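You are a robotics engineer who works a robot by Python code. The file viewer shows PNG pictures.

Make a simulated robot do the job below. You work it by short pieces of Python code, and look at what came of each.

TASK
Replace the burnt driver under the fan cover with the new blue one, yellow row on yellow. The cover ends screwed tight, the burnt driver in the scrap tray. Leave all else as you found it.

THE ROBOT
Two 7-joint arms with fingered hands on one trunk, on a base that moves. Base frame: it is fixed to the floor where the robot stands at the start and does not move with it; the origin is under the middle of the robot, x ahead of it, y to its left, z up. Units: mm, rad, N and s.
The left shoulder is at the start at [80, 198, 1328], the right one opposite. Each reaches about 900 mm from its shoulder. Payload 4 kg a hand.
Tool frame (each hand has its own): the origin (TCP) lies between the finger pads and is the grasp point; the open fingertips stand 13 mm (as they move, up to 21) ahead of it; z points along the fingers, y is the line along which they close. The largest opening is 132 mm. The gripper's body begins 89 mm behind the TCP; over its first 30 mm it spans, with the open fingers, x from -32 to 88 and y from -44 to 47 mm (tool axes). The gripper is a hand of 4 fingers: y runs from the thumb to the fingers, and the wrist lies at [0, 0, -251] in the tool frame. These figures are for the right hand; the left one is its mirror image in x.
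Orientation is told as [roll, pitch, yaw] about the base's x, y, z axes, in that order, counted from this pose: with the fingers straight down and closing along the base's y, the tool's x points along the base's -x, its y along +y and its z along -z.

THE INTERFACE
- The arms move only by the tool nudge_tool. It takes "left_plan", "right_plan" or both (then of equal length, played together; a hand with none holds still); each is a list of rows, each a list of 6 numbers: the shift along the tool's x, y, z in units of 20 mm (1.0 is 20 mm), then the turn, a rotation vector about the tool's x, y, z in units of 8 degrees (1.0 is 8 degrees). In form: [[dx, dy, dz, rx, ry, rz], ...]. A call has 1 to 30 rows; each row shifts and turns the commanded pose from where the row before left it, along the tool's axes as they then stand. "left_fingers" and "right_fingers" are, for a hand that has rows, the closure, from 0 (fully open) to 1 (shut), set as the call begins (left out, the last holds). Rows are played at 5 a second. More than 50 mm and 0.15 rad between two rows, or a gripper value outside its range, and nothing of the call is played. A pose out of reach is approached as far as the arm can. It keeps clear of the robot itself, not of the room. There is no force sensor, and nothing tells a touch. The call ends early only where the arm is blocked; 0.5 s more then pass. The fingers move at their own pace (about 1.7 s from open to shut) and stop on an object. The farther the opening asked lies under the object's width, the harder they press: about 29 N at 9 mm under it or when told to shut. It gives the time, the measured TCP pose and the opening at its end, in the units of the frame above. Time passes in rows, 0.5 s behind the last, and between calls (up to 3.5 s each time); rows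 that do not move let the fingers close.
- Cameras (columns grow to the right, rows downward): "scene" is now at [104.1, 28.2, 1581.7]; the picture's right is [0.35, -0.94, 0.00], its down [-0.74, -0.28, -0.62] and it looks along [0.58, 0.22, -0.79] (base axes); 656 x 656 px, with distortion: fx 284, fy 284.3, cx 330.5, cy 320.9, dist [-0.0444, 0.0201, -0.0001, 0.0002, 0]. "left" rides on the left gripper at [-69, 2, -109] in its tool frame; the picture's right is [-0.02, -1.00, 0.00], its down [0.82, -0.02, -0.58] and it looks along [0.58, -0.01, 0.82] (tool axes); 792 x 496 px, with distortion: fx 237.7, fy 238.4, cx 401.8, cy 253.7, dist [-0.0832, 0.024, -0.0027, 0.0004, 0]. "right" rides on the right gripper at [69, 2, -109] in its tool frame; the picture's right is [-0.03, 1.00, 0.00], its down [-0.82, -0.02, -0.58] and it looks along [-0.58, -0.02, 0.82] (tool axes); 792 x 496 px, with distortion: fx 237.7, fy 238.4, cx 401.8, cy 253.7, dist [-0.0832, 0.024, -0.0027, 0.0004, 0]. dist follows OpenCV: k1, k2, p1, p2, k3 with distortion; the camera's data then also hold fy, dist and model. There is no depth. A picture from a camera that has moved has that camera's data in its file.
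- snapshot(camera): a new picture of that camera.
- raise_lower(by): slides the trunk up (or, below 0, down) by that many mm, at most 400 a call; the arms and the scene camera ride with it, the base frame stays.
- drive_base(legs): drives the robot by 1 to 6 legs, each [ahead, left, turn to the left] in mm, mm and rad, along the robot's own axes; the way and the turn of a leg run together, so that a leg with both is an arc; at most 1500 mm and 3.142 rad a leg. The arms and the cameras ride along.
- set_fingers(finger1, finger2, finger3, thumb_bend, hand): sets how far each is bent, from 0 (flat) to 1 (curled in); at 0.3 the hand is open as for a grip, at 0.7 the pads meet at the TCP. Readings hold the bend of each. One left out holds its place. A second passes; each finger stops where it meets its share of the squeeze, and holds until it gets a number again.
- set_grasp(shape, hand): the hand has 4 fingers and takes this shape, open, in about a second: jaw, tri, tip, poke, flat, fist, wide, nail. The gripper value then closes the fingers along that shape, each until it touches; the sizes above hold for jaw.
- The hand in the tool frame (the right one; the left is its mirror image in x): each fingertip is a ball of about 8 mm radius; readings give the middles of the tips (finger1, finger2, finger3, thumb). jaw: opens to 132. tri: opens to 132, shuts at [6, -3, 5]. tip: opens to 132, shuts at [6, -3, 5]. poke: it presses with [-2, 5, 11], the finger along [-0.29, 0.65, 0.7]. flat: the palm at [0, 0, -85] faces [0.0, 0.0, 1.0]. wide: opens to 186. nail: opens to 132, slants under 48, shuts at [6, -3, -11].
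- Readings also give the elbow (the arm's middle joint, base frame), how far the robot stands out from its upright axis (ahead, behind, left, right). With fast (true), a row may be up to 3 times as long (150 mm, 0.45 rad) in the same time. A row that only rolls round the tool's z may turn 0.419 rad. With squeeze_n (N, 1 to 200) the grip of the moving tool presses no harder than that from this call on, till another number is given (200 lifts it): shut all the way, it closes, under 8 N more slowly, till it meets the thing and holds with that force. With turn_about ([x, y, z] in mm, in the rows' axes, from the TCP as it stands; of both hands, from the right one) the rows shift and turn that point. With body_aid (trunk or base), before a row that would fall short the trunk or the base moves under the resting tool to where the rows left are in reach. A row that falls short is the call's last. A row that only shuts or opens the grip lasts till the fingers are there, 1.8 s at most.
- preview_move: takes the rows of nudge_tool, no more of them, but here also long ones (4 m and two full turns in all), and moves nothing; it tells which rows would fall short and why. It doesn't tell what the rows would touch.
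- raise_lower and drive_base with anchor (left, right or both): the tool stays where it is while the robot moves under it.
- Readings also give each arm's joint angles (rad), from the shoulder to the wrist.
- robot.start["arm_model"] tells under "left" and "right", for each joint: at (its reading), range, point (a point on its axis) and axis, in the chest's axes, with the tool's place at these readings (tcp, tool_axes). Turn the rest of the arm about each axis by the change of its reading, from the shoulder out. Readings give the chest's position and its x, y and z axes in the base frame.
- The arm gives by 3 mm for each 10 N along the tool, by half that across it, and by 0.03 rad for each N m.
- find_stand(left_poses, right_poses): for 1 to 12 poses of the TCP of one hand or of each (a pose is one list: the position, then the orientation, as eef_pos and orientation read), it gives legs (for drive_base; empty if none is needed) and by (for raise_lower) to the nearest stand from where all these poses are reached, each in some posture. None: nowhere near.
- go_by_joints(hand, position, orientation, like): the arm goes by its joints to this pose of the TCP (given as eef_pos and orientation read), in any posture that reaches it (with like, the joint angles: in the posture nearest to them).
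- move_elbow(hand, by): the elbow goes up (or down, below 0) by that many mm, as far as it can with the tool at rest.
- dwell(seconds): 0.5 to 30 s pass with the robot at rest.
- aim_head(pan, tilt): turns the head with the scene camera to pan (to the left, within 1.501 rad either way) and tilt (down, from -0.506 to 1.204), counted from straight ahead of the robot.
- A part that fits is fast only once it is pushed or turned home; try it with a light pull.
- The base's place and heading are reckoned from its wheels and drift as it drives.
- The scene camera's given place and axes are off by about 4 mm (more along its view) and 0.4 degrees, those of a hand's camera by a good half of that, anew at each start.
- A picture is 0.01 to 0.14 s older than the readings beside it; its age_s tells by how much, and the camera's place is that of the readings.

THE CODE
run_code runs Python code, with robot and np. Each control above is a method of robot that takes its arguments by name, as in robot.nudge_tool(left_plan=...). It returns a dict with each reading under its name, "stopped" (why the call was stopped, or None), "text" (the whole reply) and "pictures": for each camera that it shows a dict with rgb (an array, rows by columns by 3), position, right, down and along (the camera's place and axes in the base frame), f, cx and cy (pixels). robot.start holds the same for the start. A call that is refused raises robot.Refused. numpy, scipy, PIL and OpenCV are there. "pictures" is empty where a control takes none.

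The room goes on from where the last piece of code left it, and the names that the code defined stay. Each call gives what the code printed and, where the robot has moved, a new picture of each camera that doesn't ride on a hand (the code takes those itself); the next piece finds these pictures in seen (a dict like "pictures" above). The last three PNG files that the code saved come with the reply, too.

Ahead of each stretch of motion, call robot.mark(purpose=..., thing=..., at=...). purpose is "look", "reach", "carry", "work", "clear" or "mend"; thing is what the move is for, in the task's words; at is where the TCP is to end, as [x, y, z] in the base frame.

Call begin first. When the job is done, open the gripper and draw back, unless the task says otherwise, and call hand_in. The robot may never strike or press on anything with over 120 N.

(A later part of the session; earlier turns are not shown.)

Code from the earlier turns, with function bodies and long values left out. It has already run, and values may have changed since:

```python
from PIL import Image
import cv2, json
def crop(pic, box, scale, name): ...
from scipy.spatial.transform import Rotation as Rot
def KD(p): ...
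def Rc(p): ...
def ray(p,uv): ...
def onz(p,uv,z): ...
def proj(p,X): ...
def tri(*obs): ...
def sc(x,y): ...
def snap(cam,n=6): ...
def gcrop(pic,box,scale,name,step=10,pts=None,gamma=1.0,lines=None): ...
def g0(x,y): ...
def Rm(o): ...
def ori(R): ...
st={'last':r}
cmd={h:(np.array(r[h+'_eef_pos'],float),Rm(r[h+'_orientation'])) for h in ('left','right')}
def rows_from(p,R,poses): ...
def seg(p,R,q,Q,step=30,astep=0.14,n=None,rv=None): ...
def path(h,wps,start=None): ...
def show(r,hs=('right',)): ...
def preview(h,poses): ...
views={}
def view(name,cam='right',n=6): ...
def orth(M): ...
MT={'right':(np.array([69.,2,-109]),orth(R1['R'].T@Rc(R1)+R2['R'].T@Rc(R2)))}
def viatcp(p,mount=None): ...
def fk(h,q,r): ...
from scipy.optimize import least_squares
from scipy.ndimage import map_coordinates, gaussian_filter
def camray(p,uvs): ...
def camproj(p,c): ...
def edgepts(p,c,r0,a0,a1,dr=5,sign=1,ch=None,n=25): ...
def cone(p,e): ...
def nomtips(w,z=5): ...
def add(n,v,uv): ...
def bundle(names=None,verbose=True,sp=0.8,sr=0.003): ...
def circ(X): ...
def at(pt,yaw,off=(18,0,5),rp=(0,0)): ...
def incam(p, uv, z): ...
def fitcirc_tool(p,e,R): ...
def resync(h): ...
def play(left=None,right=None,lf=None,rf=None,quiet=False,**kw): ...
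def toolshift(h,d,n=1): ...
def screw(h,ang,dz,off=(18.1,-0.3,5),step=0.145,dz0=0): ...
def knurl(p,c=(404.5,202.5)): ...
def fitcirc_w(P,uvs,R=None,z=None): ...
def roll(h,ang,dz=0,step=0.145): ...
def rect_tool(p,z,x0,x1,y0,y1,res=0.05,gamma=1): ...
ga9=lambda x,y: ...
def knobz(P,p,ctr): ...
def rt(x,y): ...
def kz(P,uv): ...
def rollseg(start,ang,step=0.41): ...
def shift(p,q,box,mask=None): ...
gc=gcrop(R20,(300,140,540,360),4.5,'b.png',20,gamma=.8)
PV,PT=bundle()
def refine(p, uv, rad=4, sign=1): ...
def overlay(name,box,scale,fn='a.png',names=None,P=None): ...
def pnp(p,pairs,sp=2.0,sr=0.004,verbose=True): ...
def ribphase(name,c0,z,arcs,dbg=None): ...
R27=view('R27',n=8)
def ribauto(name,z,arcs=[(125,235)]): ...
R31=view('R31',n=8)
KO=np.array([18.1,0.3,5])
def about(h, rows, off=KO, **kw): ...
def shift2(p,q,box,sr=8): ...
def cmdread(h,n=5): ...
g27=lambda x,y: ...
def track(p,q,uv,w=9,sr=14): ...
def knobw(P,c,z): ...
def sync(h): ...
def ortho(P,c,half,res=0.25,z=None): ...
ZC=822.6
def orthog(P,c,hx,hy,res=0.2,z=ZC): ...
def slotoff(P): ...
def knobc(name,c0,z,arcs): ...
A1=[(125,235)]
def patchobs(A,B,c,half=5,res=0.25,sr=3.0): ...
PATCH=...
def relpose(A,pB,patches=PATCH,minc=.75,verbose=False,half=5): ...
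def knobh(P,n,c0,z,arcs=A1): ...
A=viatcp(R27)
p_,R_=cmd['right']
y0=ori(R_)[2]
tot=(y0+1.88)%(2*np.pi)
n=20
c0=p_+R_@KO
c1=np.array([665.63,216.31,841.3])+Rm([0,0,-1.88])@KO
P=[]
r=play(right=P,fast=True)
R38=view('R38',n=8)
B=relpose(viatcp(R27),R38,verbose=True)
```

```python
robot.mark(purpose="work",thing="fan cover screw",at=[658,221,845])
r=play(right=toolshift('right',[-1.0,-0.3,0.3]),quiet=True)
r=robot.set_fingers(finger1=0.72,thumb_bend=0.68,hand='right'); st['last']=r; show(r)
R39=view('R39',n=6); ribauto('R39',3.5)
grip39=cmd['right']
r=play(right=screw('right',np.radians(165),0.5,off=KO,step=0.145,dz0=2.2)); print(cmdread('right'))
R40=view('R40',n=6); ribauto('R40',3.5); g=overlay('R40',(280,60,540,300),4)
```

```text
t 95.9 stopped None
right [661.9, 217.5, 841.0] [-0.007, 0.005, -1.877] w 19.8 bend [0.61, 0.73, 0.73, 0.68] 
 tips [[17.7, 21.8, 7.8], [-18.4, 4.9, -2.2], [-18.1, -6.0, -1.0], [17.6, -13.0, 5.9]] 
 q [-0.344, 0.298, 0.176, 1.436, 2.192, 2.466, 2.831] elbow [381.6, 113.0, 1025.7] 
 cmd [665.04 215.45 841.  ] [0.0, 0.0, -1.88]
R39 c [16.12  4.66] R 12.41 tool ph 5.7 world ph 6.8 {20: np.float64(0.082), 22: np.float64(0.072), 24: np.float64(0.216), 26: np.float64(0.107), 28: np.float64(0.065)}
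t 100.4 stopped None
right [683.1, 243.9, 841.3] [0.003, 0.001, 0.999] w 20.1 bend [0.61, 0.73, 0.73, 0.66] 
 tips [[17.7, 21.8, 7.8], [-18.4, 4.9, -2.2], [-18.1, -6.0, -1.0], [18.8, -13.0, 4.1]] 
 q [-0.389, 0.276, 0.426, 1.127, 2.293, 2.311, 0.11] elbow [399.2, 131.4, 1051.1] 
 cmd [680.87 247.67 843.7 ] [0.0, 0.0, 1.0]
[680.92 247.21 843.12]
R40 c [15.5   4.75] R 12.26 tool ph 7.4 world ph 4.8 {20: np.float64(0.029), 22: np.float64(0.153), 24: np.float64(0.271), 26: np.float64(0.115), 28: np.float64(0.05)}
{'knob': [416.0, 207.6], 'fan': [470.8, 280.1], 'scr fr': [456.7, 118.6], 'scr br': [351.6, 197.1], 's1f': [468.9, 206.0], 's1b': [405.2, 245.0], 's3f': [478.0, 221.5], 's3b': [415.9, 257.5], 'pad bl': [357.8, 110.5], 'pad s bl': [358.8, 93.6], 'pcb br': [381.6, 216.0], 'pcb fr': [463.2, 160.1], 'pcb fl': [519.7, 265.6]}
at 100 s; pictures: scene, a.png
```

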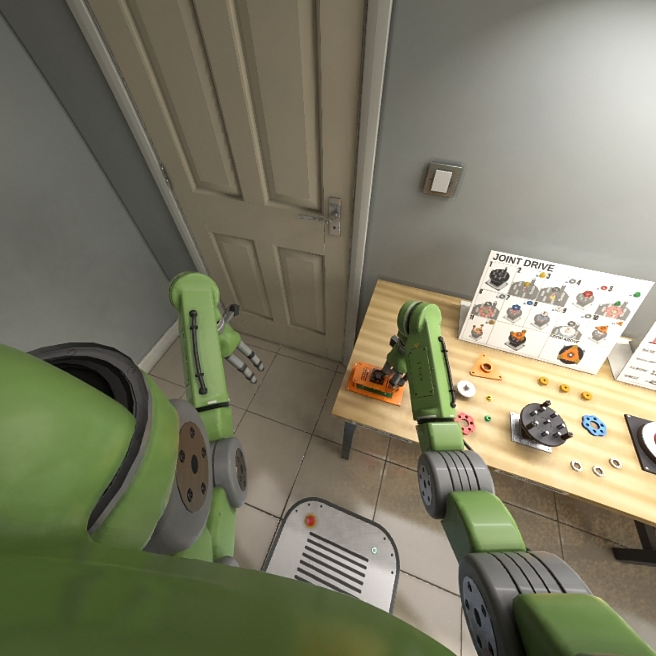

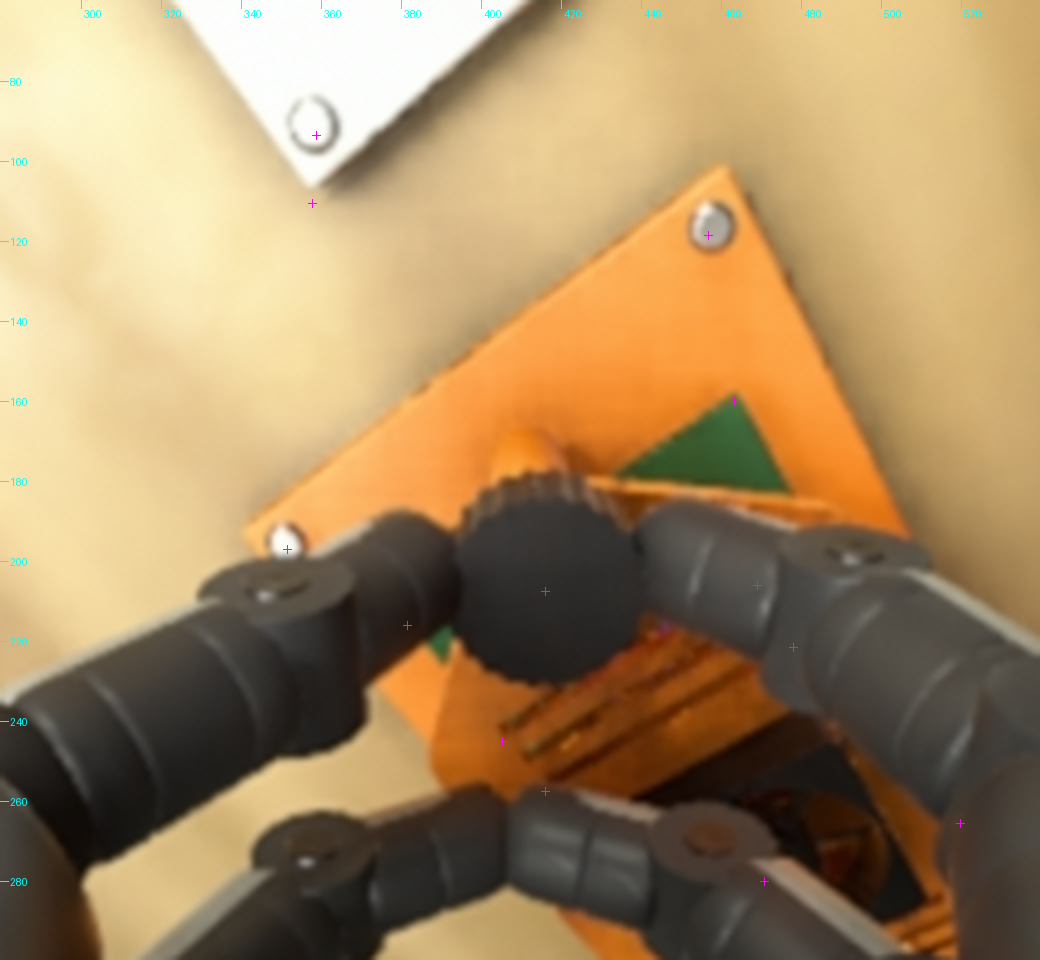

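```python
sync('right')
P=screw('right',2.95,0.5,off=KO,step=0.145,dz0=-0.3)
P=[(q+np.array([0,0.7,0])*min(1,(i+1)/3),Q) for i,(q,Q) in enumerate(P)]
r=play(right=P); print(cmdread('right'))
R41=view('R41',n=8); g=overlay('R41',(120,20,520,280),3,'a.png')
ribauto('R41',3.5)
B=relpose(viatcp(R31),R41,verbose=True); print(knobh(B,'R41',(16,4),3.5))
```

```text
t 105.0 stopped None
right [655.2, 225.9, 842.5] [-0.011, -0.002, -2.327] w 20.2 bend [0.6, 0.73, 0.73, 0.66] 
 tips [[17.4, 23.2, 8.5], [-18.4, 4.9, -2.2], [-18.1, -6.0, -1.0], [18.8, -11.9, 4.0]] 
 q [-0.36, -0.021, 0.888, 0.902, 2.363, 2.218, -2.817] elbow [367.5, 113.3, 1068.3] 
 cmd [658.16 219.96 843.33] [0.0, 0.0, -2.333]
[658.36 221.12 842.92]
{'knob': [418.8, 205.0], 'fan': [313.0, 103.8], 'scr fr': [388.5, 227.1], 'scr br': [477.7, 142.5], 's1f': [361.2, 196.6], 's1b': [418.3, 133.9], 's3f': [343.8, 181.7], 's3b': [400.2, 114.5], 'pad fl': [421.7, 256.7], 'pad bl': [466.1, 221.2], 'pad br': [508.7, 263.7], 'pad s fl': [431.9, 257.6], 'pad s bl': [464.7, 231.2], 'pinF': [160.6, 44.9], 'pcb br': [443.3, 123.9], 'pcb fr': [371.5, 199.3], 'pcb fl': [229.3, 79.2]}
R41 c [16.33  4.85] R 12.44 tool ph 9.2 world ph 7.5 {20: np.float64(0.062), 22: np.float64(0.084), 24: np.float64(0.218), 26: np.float64(0.116), 28: np.float64(0.051)}
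pnp tcp [655.33 223.44 842.09] [-0.0121, -0.0034, -2.3284] corr [ 0.13 -2.46 -0.41] res [0.3  0.37 0.22 0.23 0.18 0.08 0.15 0.13 0.2  0.71 0.61 3.52 0.57 0.27]
[ 0.24 -0.18  6.81]
at 105 s; pictures: scene, a.png
```

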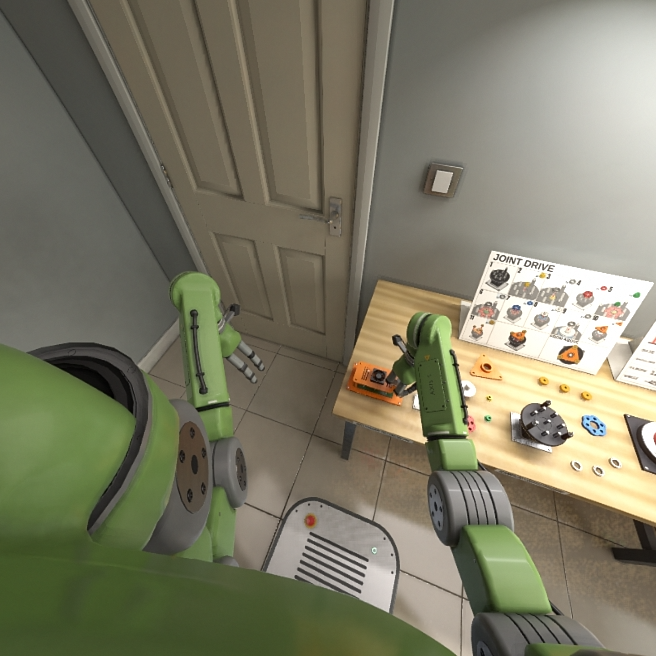

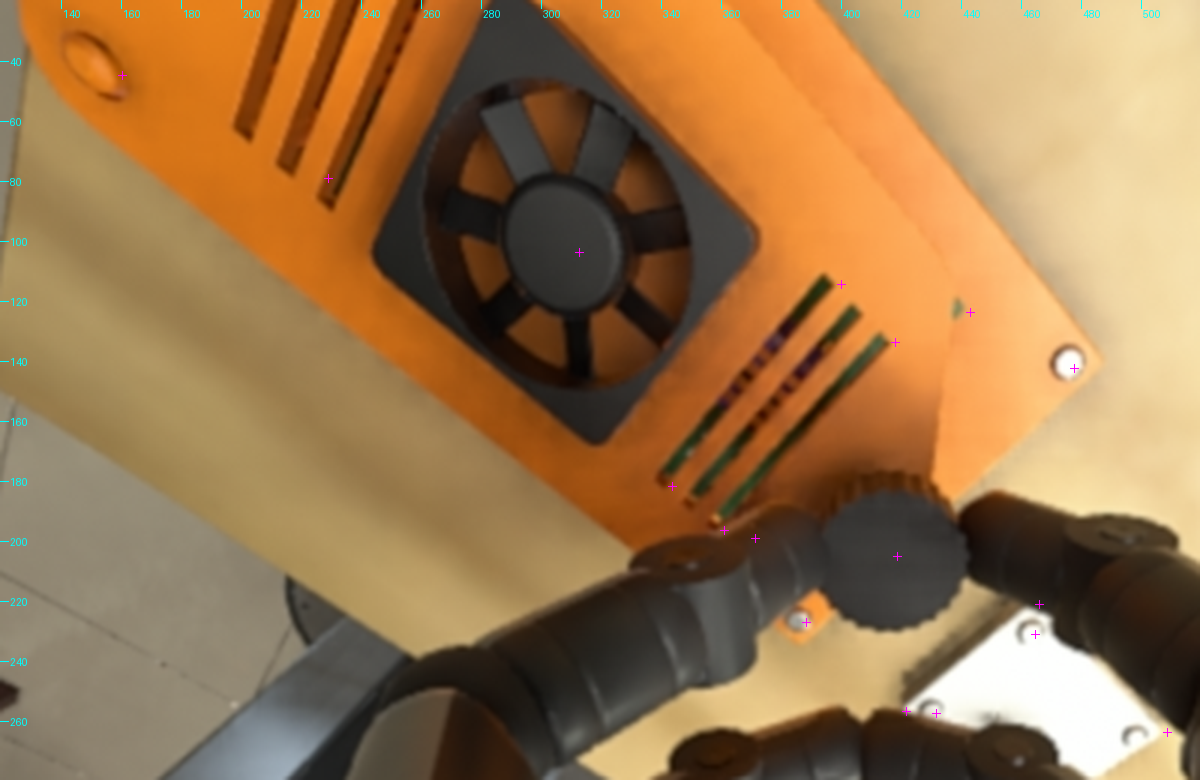

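```python
sync('right')
r=play(right=toolshift('right',[-0.5,-5.0,-2.5],n=3)); print(cmdread('right'))
R42=view('R42',n=8); g=overlay('R42',(120,20,520,280),3,'a.png')
ribauto('R42',3.0)
B=relpose(viatcp(R31),R42,verbose=True); print(knobh(B,'R42',(16.5,6),3.0))
```

```text
t 105.8 stopped None
right [653.6, 224.3, 842.5] [-0.007, -0.006, -2.328] w 20.0 bend [0.59, 0.73, 0.73, 0.67] 
 tips [[18.1, 23.8, 7.9], [-18.4, 4.9, -2.2], [-18.1, -6.0, -1.0], [18.7, -11.3, 3.8]] 
 q [-0.367, -0.035, 0.901, 0.909, 2.353, 2.227, -2.813] elbow [364.4, 112.2, 1066.1] 
 cmd [654.4  224.21 845.42] [0.0, 0.0, -2.333]
[654.39 223.91 845.17]
{'knob': [419.0, 200.7], 'fan': [311.4, 97.7], 'scr fr': [388.1, 224.2], 'scr br': [477.9, 138.1], 's1f': [360.6, 192.7], 's1b': [418.2, 128.6], 's3f': [343.0, 177.6], 's3b': [399.9, 108.8], 'pad fl': [421.7, 254.1], 'pad bl': [466.3, 218.0], 'pad br': [509.1, 260.9], 'pad s fl': [431.9, 254.9], 'pad s bl': [464.9, 228.1], 'pinF': [154.5, 36.4], 'pcb br': [443.2, 119.3], 'pcb fr': [370.9, 196.1], 'pcb fl': [226.3, 74.0]}
R42 c [17.11  6.61] R 12.00 tool ph 8.3 world ph 8.3 {20: np.float64(0.071), 22: np.float64(0.139), 24: np.float64(0.28), 26: np.float64(0.124), 28: np.float64(0.056)}
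pnp tcp [653.6  224.17 842.57] [-0.0089, -0.0044, -2.3283] corr [ 0.   -0.13  0.07] res [0.3  0.21 0.33 0.5  0.29 0.11 0.11 0.17 0.18 0.44 3.17 0.61 0.18]
[ 0.26 -0.18  6.61]
at 106 s; pictures: scene, a.png
```

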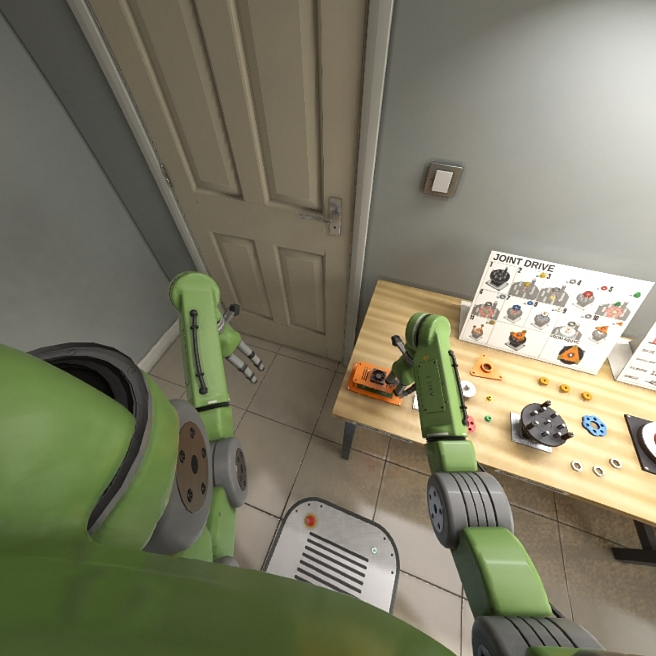

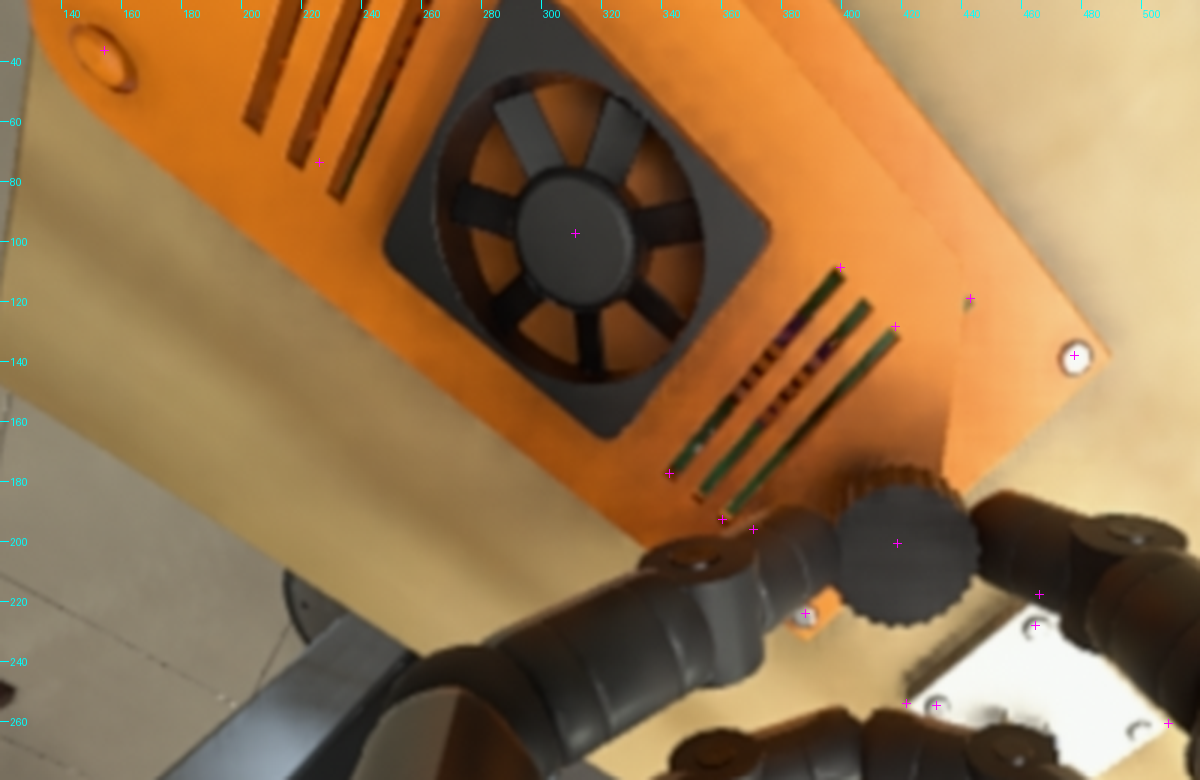

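```python
def windback(yaw,z,ctr=(671.1,233.0),ccw=False):
    sync('right'); p_,R_=cmd['right']; y0=ori(R_)[2]
    tot=-((y0-yaw)%(2*np.pi)) if not ccw else (yaw-y0)%(2*np.pi)
    n=int(np.ceil(abs(tot)/0.3)); c0=p_+R_@KO; c1=np.array([ctr[0],ctr[1],z-5]); P=[]
    for i in range(1,n+1):
        Q=Rot.from_rotvec([0,0,tot*i/n]).as_matrix()@R_; c=c0+(c1-c0)*min(1,i/3); P.append((c-Q@KO,Q))
    return play(right=P+[P[-1]],fast=True)
def stroke(ang,dz,dz0,side=6.3,side0=0.3,step=0.145):
    p,R=cmd['right']; c=p+R@np.array([18.1,side0,5]); n=int(np.ceil(abs(ang)/step)); out=[]
    for i in range(1,n+1):
        Q=Rot.from_rotvec([0,0,ang*i/n]).as_matrix()@R; k=min(1,i/3)
        out.append((c+[0,0,dz*i/n+dz0*k]-Q@np.array([18.1,side0+(side-side0)*k,5]),Q))
    return out
robot.mark(purpose="reach",thing="fan cover screw",at=[665.3,215.8,841.3])
r=play(right=toolshift('right',[0,0,2.7]),quiet=True)
r=robot.set_fingers(finger1=0.56,thumb_bend=0.59,hand='right'); st['last']=r
r=windback(-1.88,841.3)
R43=view('R43',n=8); ribphase('R43',(18,0),2.0,[(90,270)])
B=relpose(viatcp(R27),R43,verbose=True); print(knobh(B,'R43',(18,0),2))
```

```text
t 111.6 stopped None
right [665.0, 216.2, 841.4] [-0.001, 0.005, -1.886] w 42.4 bend [0.56, 0.73, 0.73, 0.58] 
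 tips [[18.4, 30.7, 5.7], [-18.4, 4.9, -2.2], [-18.1, -6.0, -1.0], [18.9, -27.2, 4.8]] 
 q [-0.34, 0.288, 0.197, 1.431, 2.192, 2.463, 2.84] elbow [378.9, 116.7, 1023.6] 
 cmd [665.31 215.85 841.3 ] [0.0, 0.0, -1.88]
R43 c [18.07  1.2 ] R 12.10 tool ph 3.6 world ph 8.3 {20: np.float64(0.019), 22: np.float64(0.034), 24: np.float64(0.222), 26: np.float64(0.015), 28: np.float64(0.009)}
pnp tcp [664.61 215.36 841.52] [0.0031, 0.0066, -1.8844] corr [-0.39 -0.84  0.12] res [0.12 0.07 0.06 0.17 0.23 0.02 0.11 0.26 1.82 0.19 0.15]
[ 0.79 -0.2   6.25]
at 112 s; pictures: scene
```

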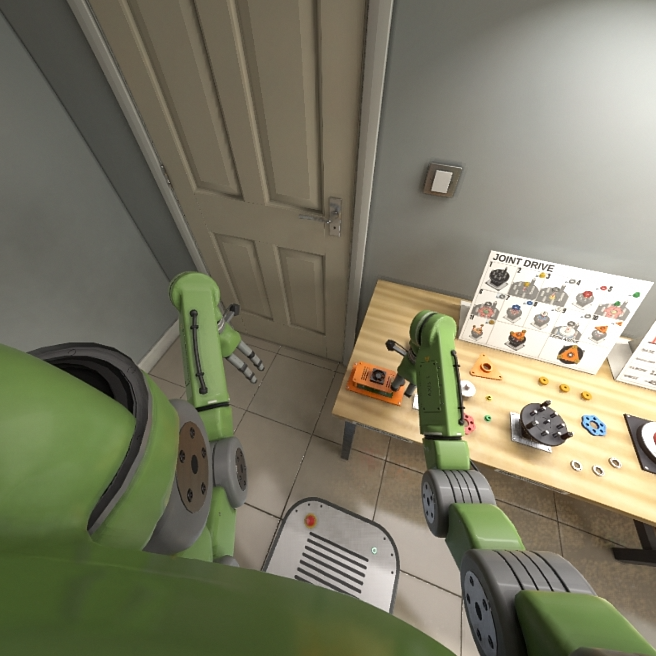

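```python
robot.mark(purpose="work",thing="fan cover screw",at=[654,224,845])
r=robot.set_fingers(finger1=0.72,thumb_bend=0.72,hand='right'); st['last']=r; show(r)
R44=view('R44',n=6); ribauto('R44',3.0)
r=play(right=stroke(np.radians(165),0.4,2.5,side=6.5,side0=0.8)); print(cmdread('right'))
R45=view('R45',n=6); ribauto('R45',3.5); g=overlay('R45',(280,60,540,300),4)
```

```text
t 113.5 stopped None
right [663.7, 217.2, 841.1] [0.0, 0.005, -1.883] w 19.6 bend [0.5, 0.73, 0.73, 0.78] 
 tips [[18.0, 39.8, 9.6], [-18.4, 4.9, -2.2], [-18.1, -6.0, -1.0], [19.2, 8.3, -4.8]] 
 q [-0.342, 0.286, 0.197, 1.431, 2.192, 2.463, 2.836] elbow [381.1, 116.7, 1022.9] 
 cmd [665.31 215.85 841.3 ] [0.0, 0.0, -1.88]
R44 c [ 8.5  22.82] R 7.32 tool ph 14.6 world ph 12.5 {20: np.float64(0.095), 22: np.float64(0.038), 24: np.float64(0.1), 26: np.float64(0.039), 28: np.float64(0.081)}
t 118.6 stopped None
right [688.2, 245.9, 843.2] [0.005, -0.002, 0.998] w 19.6 bend [0.5, 0.73, 0.73, 0.78] 
 tips [[18.0, 39.8, 9.6], [-18.4, 4.9, -2.2], [-18.1, -6.0, -1.0], [19.6, 7.8, -5.5]] 
 q [-0.38, 0.286, 0.442, 1.093, 2.311, 2.295, 0.113] elbow [403.7, 132.2, 1055.3] 
 cmd [686.83 244.56 844.2 ] [0.0, 0.0, 1.0]
[686.28 245.15 844.17]
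R45 c [ 8.03 27.07] R 11.89 tool ph 9.2 world ph 3.0 {20: np.float64(0.217), 22: np.float64(0.053), 24: np.float64(0.075), 26: np.float64(0.095), 28: np.float64(0.072)}
{'knob': [422.3, 197.4], 'fan': [476.0, 272.4], 'scr fr': [461.8, 109.6], 'scr br': [355.5, 189.7], 's1f': [474.8, 196.8], 's1b': [410.3, 236.9], 's3f': [483.6, 212.7], 's3b': [420.9, 249.8], 'pad bl': [362.6, 101.2], 'pad s bl': [363.7, 83.8], 'pinF': [539.2, 296.8], 'pcb br': [385.6, 209.0], 'pcb fr': [468.1, 151.9], 'pcb fl': [523.6, 259.5]}
at 119 s; pictures: scene, a.png
```

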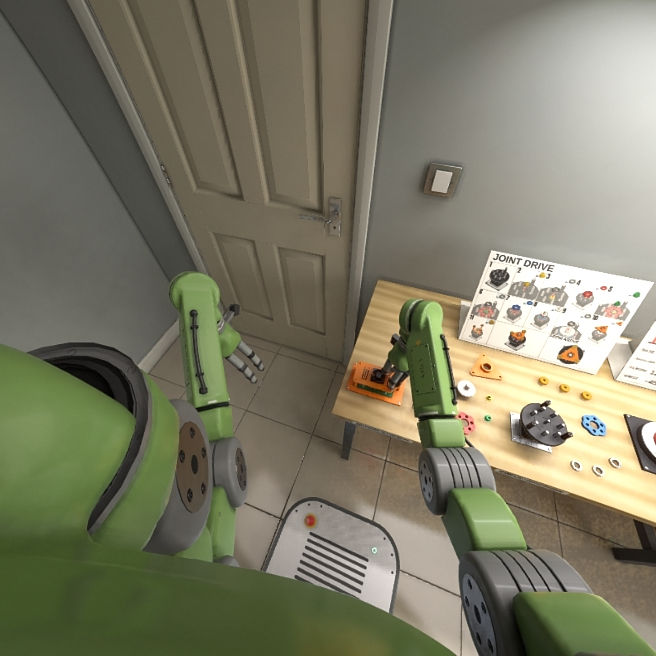

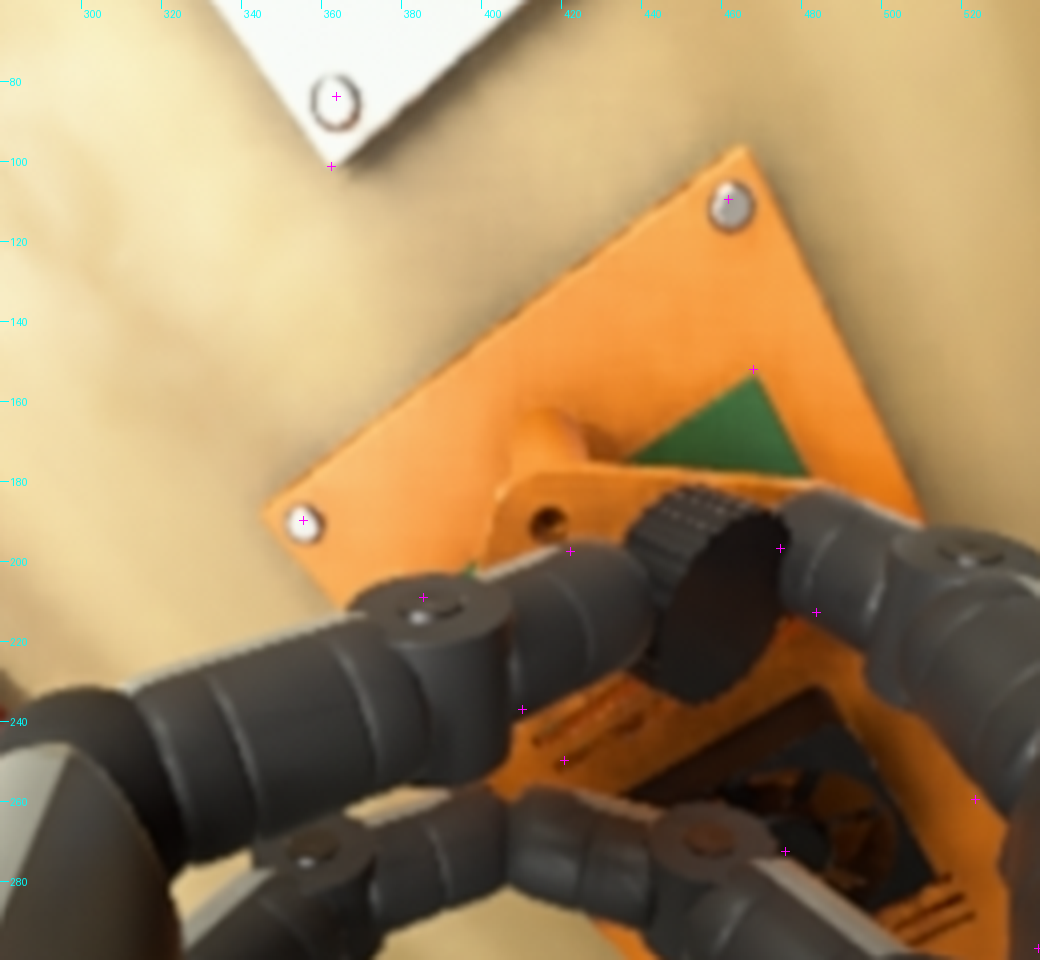

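```python
R45=view('R45',n=12)
ga=gcrop(R45,(405,165,500,250),12,'a.png',10,gamma=.55)
gcrop(R44,(380,150,520,260),8,'b.png',10,gamma=.55)
ims=[]
for n in ('R1','R4','R14','R13'):
    P=PV[n]; im=ortho(P,[760,210,783],150,0.5); im=np.ascontiguousarray(im); cv2.putText(im,n,(5,20),0,.7,(0,255,255),2); ims.append(im)
Image.fromarray(np.vstack([np.hstack(ims[:2]),np.hstack(ims[2:])])).save('c.png')
```

```text
at 119 s; pictures: a.png, b.png, c.png
```

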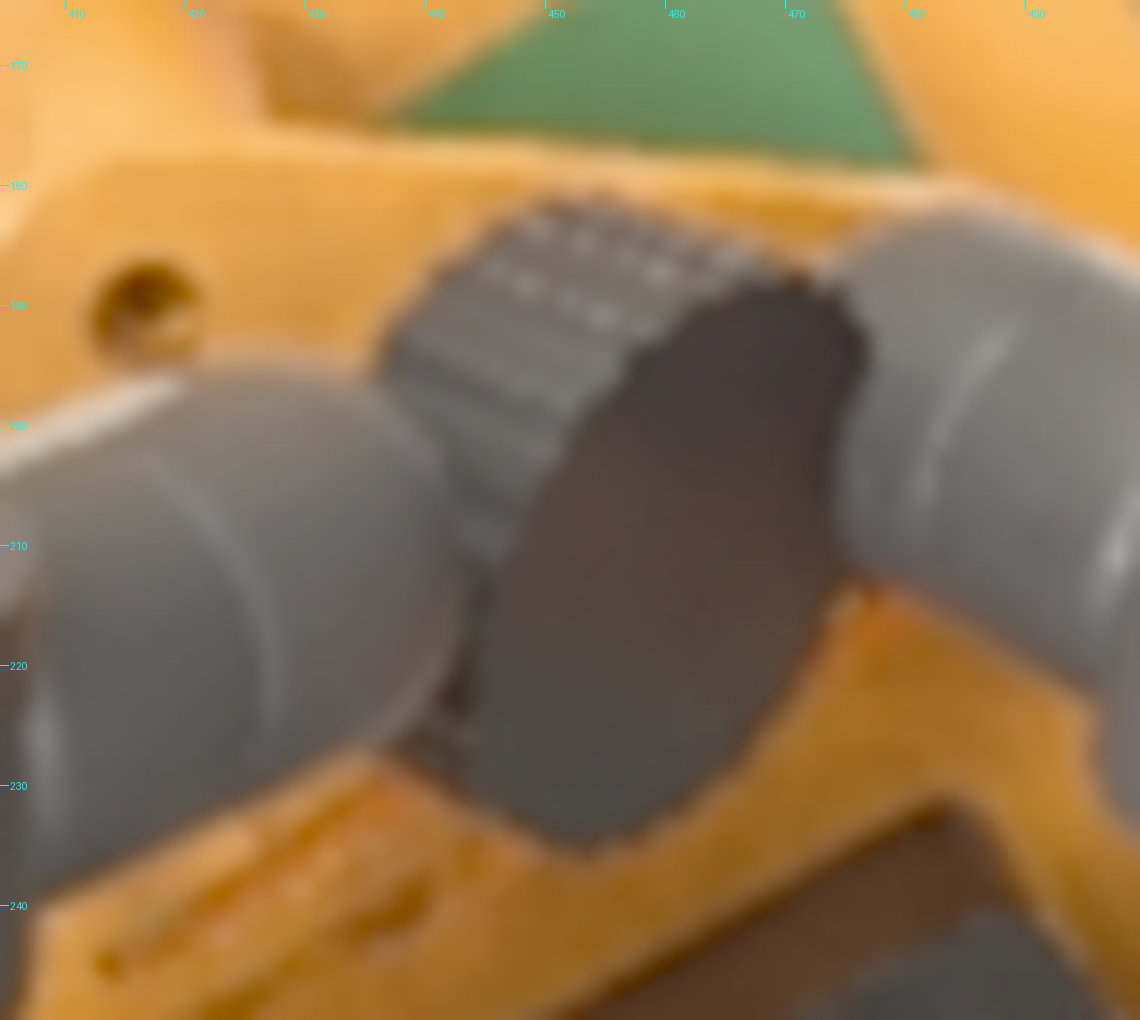

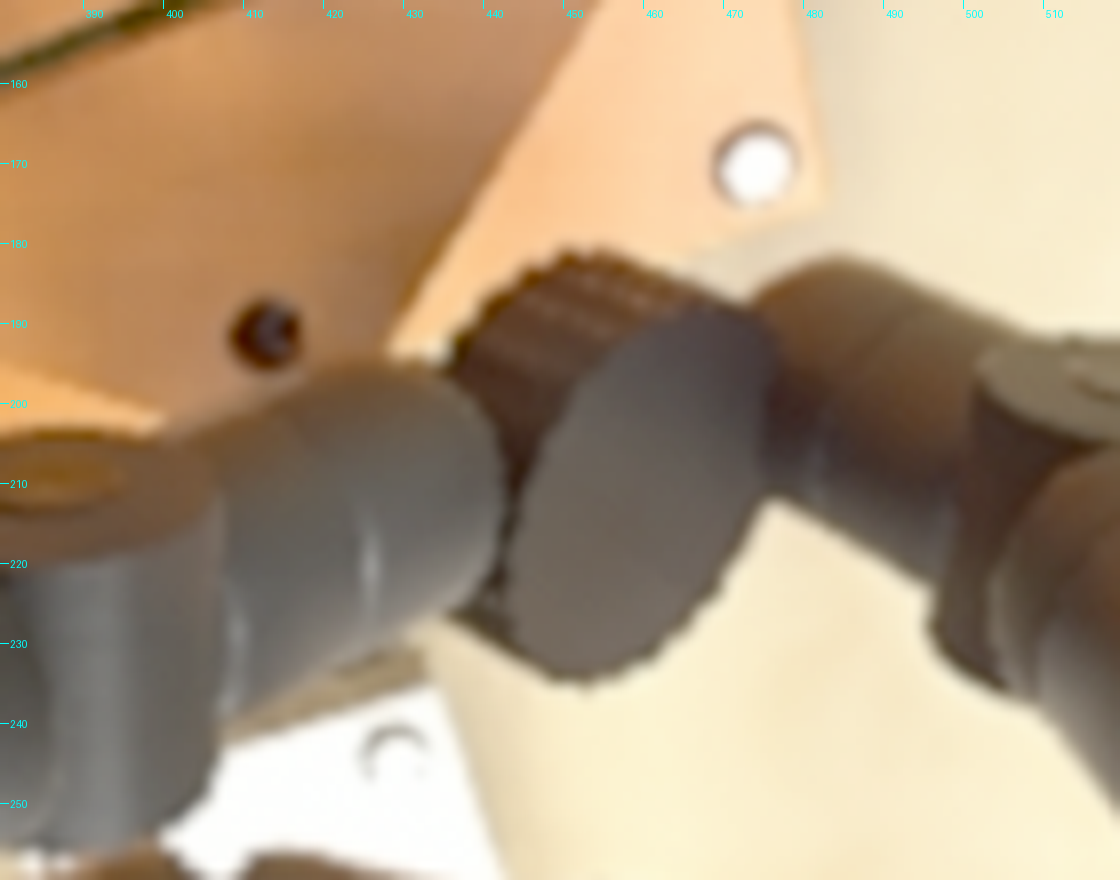

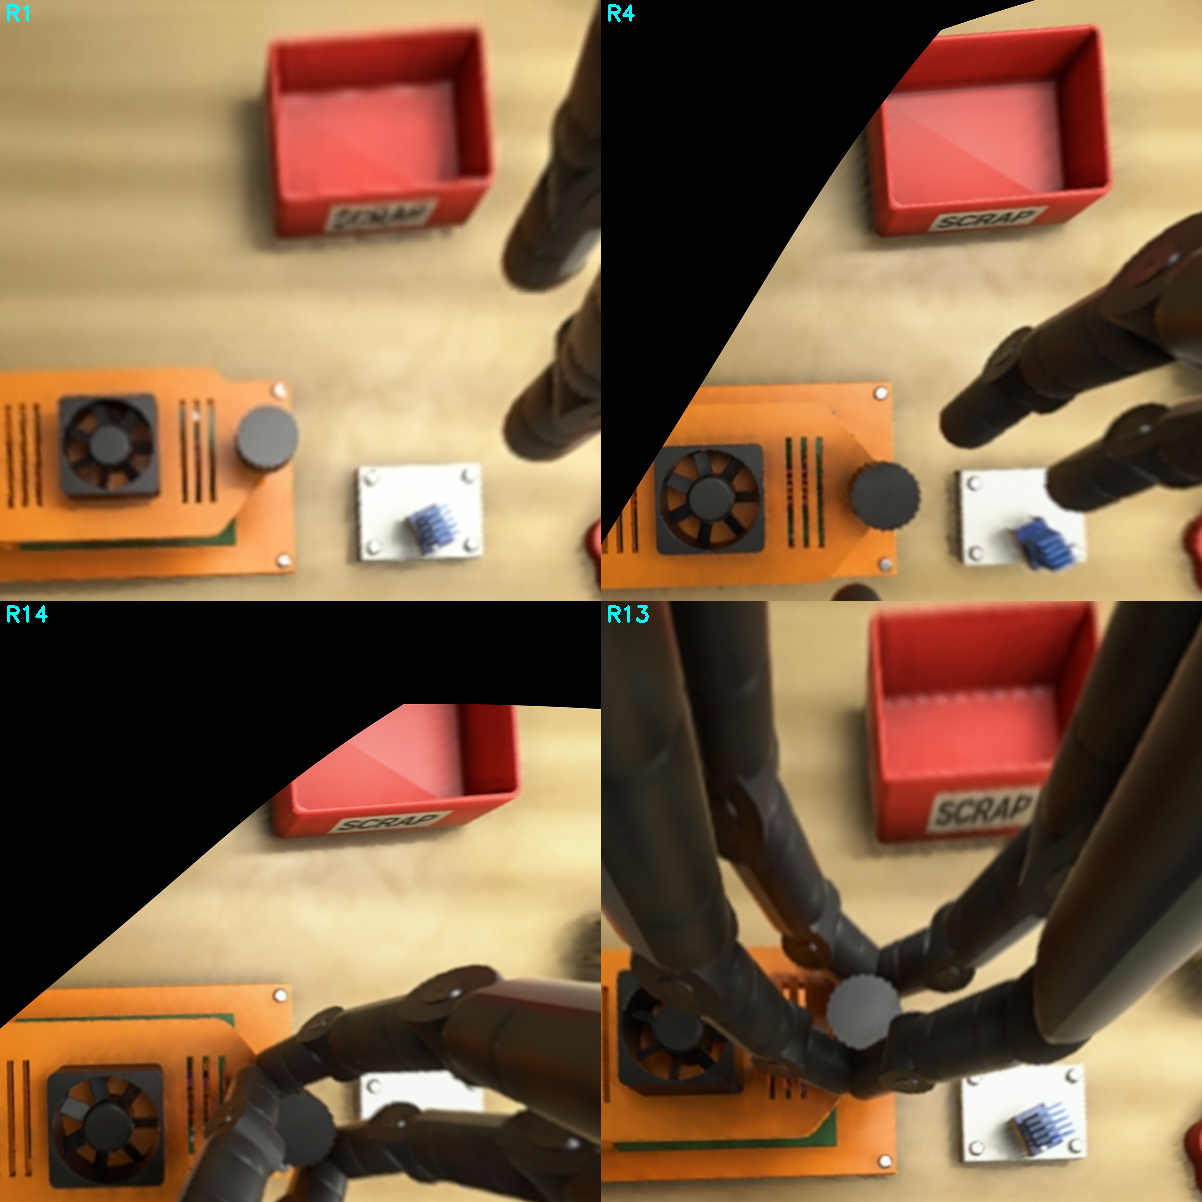

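```python
gb=lambda x,y:(380+(x+.5)/8-.5,150+(y+.5)/8-.5)
el=[gb(*x) for x in [(700,306),(640,337),(590,390),(545,460),(515,530),(510,600),(535,660),(585,685),(650,660),(715,595),(760,510),(780,360),(750,315)]]
def fitdisc(p,uvs,R,x0):
    t,M=MT[p['cam']]; D=camray(p,uvs)@M.T
    def nn(x): n=np.array([x[3],x[4],-np.sqrt(max(1e-6,1-x[3]**2-x[4]**2))]); return n
    def f(x):
        n=nn(x); s=((x[:3]-t)@n)/(D@n); X=t+D*s[:,None]; return np.linalg.norm(X-x[:3],axis=1)-R
    s=least_squares(f,x0,loss='soft_l1',f_scale=.3); return s.x[:3],nn(s.x),np.abs(s.fun).max()
c,n,e=fitdisc(R44,el,12.3,[15,27,0,0,.7]); print(c,n,e,np.degrees(np.arccos(-n[2])))
t,M=MT['right']
def circle3(c,n,R,k=40):
    a=np.cross(n,[1,0,0]); a/=np.linalg.norm(a); b=np.cross(n,a); th=np.linspace(0,2*np.pi,k); return c+R*(np.outer(np.cos(th),a)+np.outer(np.sin(th),b))
L=[camproj(R44,(circle3(c-n*h,n,R_)-t)@M) for h,R_ in ((0,12.3),(8,12.3),(13,4),(20,2))]
gcrop(R44,(380,150,520,260),8,'b.png',10,gamma=.55,lines=L)
def o2w(x,y,c=(760,210,783),half=150,res=.5): return [c[0]+half-y*res,c[1]+half-x*res,c[2]]
def trio(d): return tri(*[(PV[n],proj(PV[n],o2w(*xy))[0]) for n,xy in d.items()])
print('tray fl bottom',trio({'R1':(278,238),'R4':(276,237),'R14':(280,237),'R13':(279,242)}))
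print('tray fl top',trio({'R1':(277,199),'R4':(286,206),'R14':(294,211),'R13':(277,176)}))
print('tray fr top',trio({'R1':(492,180),'R4':(510,190),'R14':(520,195)}))
print('tray br top',trio({'R1':(481,26),'R4':(498,26)}))
print('table corner',tri((PV['R1'],(837/1.5,26/1.5)),(PV['R4'],(147/1.5,76/1.5)),(PV['R14'],(196/1.5,291/1.5)),(PV['R20'],gc(378,965))))
```

```text
[13.77 26.78  2.26] [-0.05  0.61 -0.79] 0.34123311281529034 37.41207479785421
tray fl bottom (array([792.8 , 220.27, 780.25]), [0.4, 1.0, 1.2, 0.5])
tray fl top (array([791.77, 223.87, 806.06]), [1.2, 1.0, 1.7, 0.9])
tray fr top (array([797.67, 128.17, 808.61]), [0.3, 0.6, 0.3])
tray br top (array([870.56, 131.65, 806.36]), [0.8, 0.8])
table corner (array([536.93, 394.03, 776.6 ]), [0.3, 1.2, 0.3, 1.6])
at 119 s; pictures: b.png
```

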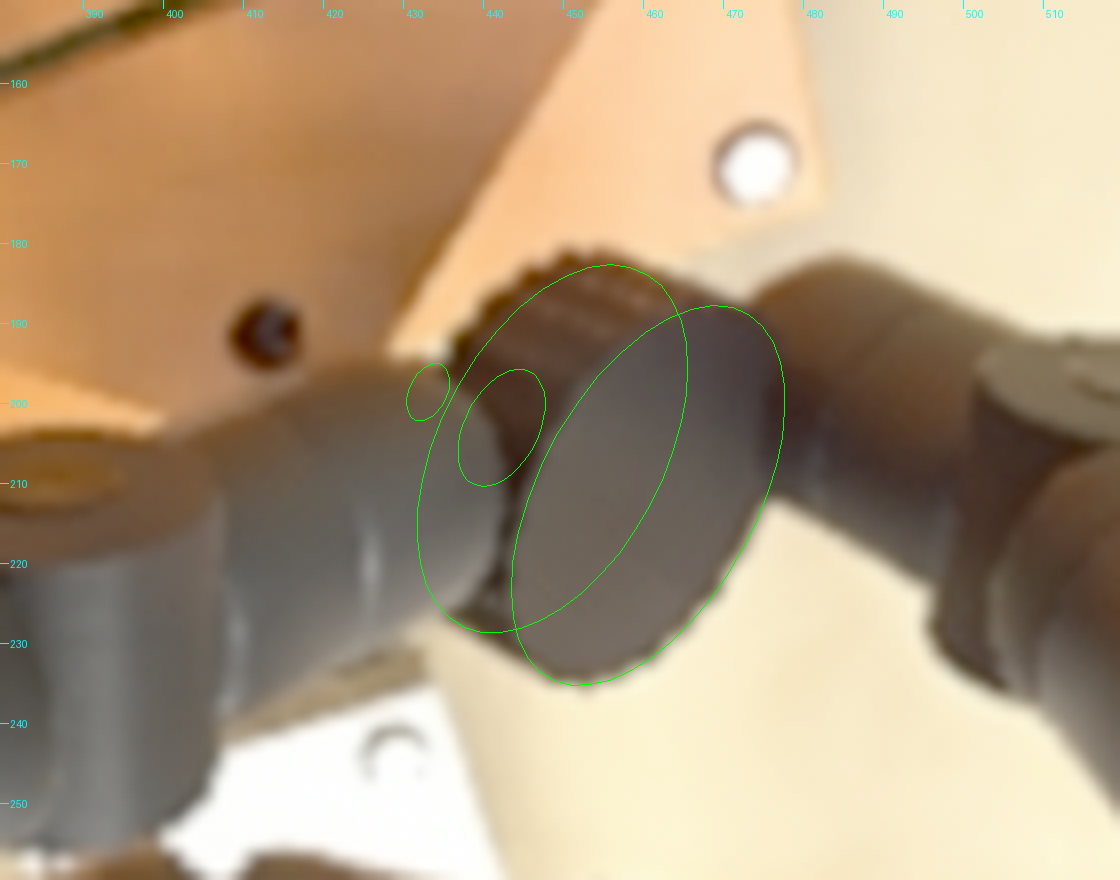

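```python
sync('right'); 
cmd['left']=(np.array(r['left_eef_pos']),Rm(r['left_orientation'])); sync('left'); print(cmd['left'][0],r['left_eef_pos'],r['left_orientation'])
p_,R_=cmd['right']
PR=path('right',[(p_+[3,-3,12],None,dict(n=2)),([735,185,850],[0,0,1.45],dict(n=5)),([748,171,825],[0,0,1.571],dict(n=3)),([750,169,806],[0,0,1.571],dict(n=3))])
PL=path('left',[([650,400,915],[0,0,-1.571],dict(n=13))])
print(preview('right',PR)); print(preview('left',PL))
```

```text
[506.84 651.34 945.95] [506.9, 651.7, 945.1] [0.001, 0.004, -0.007]
every row is in reach
right fingertips at the last pose, as now bent (base frame): [[711.0, 151.0, 796.0], [745.0, 187.0, 808.0], [756.0, 187.0, 807.0], [742.0, 150.0, 812.0]]
every row is in reach
left fingertips at the last pose, as now bent (base frame): [[725.0, 383.0, 911.0], [725.0, 419.0, 911.0], [577.0, 418.0, 911.0], [577.0, 382.0, 911.0]]
at 119 s; pictures: scene
```

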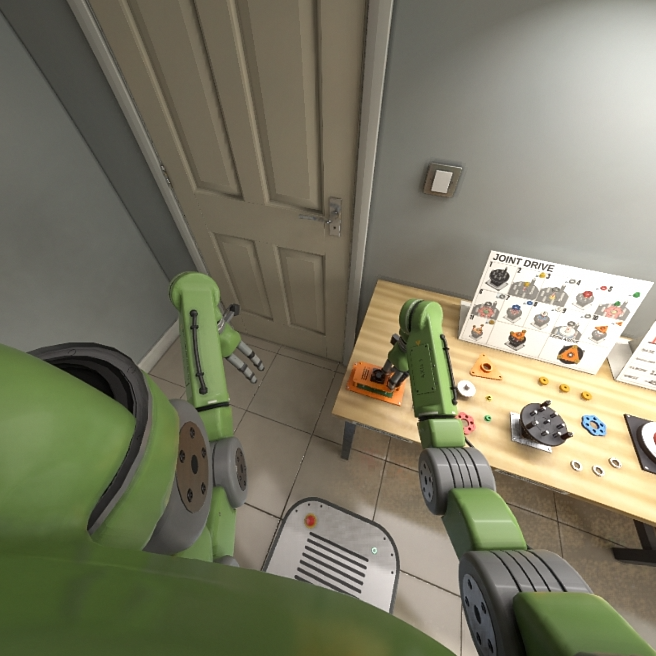

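```python
robot.mark(purpose="carry",thing="fan cover screw",at=[750,169,800])
r=play(left=PL,right=PR,lf=0.2)
R46=view('R46',n=8); L1=view('L1','left',n=8)
gcrop(R46,(0,0,792,496),1.5,'a.png',50); gcrop(L1,(0,0,792,496),1.5,'b.png',50)
gcrop(R46,(380,150,520,260),8,'c.png',10,gamma=.55,lines=L)
```

```text
t 122.2 stopped None
left [650.8, 402.2, 917.5] [0.0, -0.002, -1.569] w 101.4 bend [0.38, 0.38, 0.38, 0.4] 
 tips [[-18.5, 61.0, 4.8], [18.5, 61.3, 4.7], [17.8, -61.0, 5.2], [-18.3, -60.1, 5.1]] 
 q [-0.127, -0.218, 1.175, 0.984, 1.0, -2.517, 1.131] elbow [352.4, 442.7, 1092.7] 
 cmd [650. 400. 915.] [0.0, 0.0, -1.571]
right [751.3, 168.1, 806.0] [0.003, -0.007, 1.57] w 19.5 bend [0.5, 0.73, 0.73, 0.79] 
 tips [[18.0, 39.8, 9.6], [-18.4, 4.9, -2.2], [-18.1, -6.0, -1.0], [19.0, 9.0, -5.5]] 
 q [-0.201, 0.478, 0.312, 0.822, 2.505, 1.962, -0.443] elbow [449.8, 106.8, 1084.7] 
 cmd [750. 169. 806.] [0.0, 0.0, 1.571]
at 122 s; pictures: scene, a.png, b.png, c.png
```

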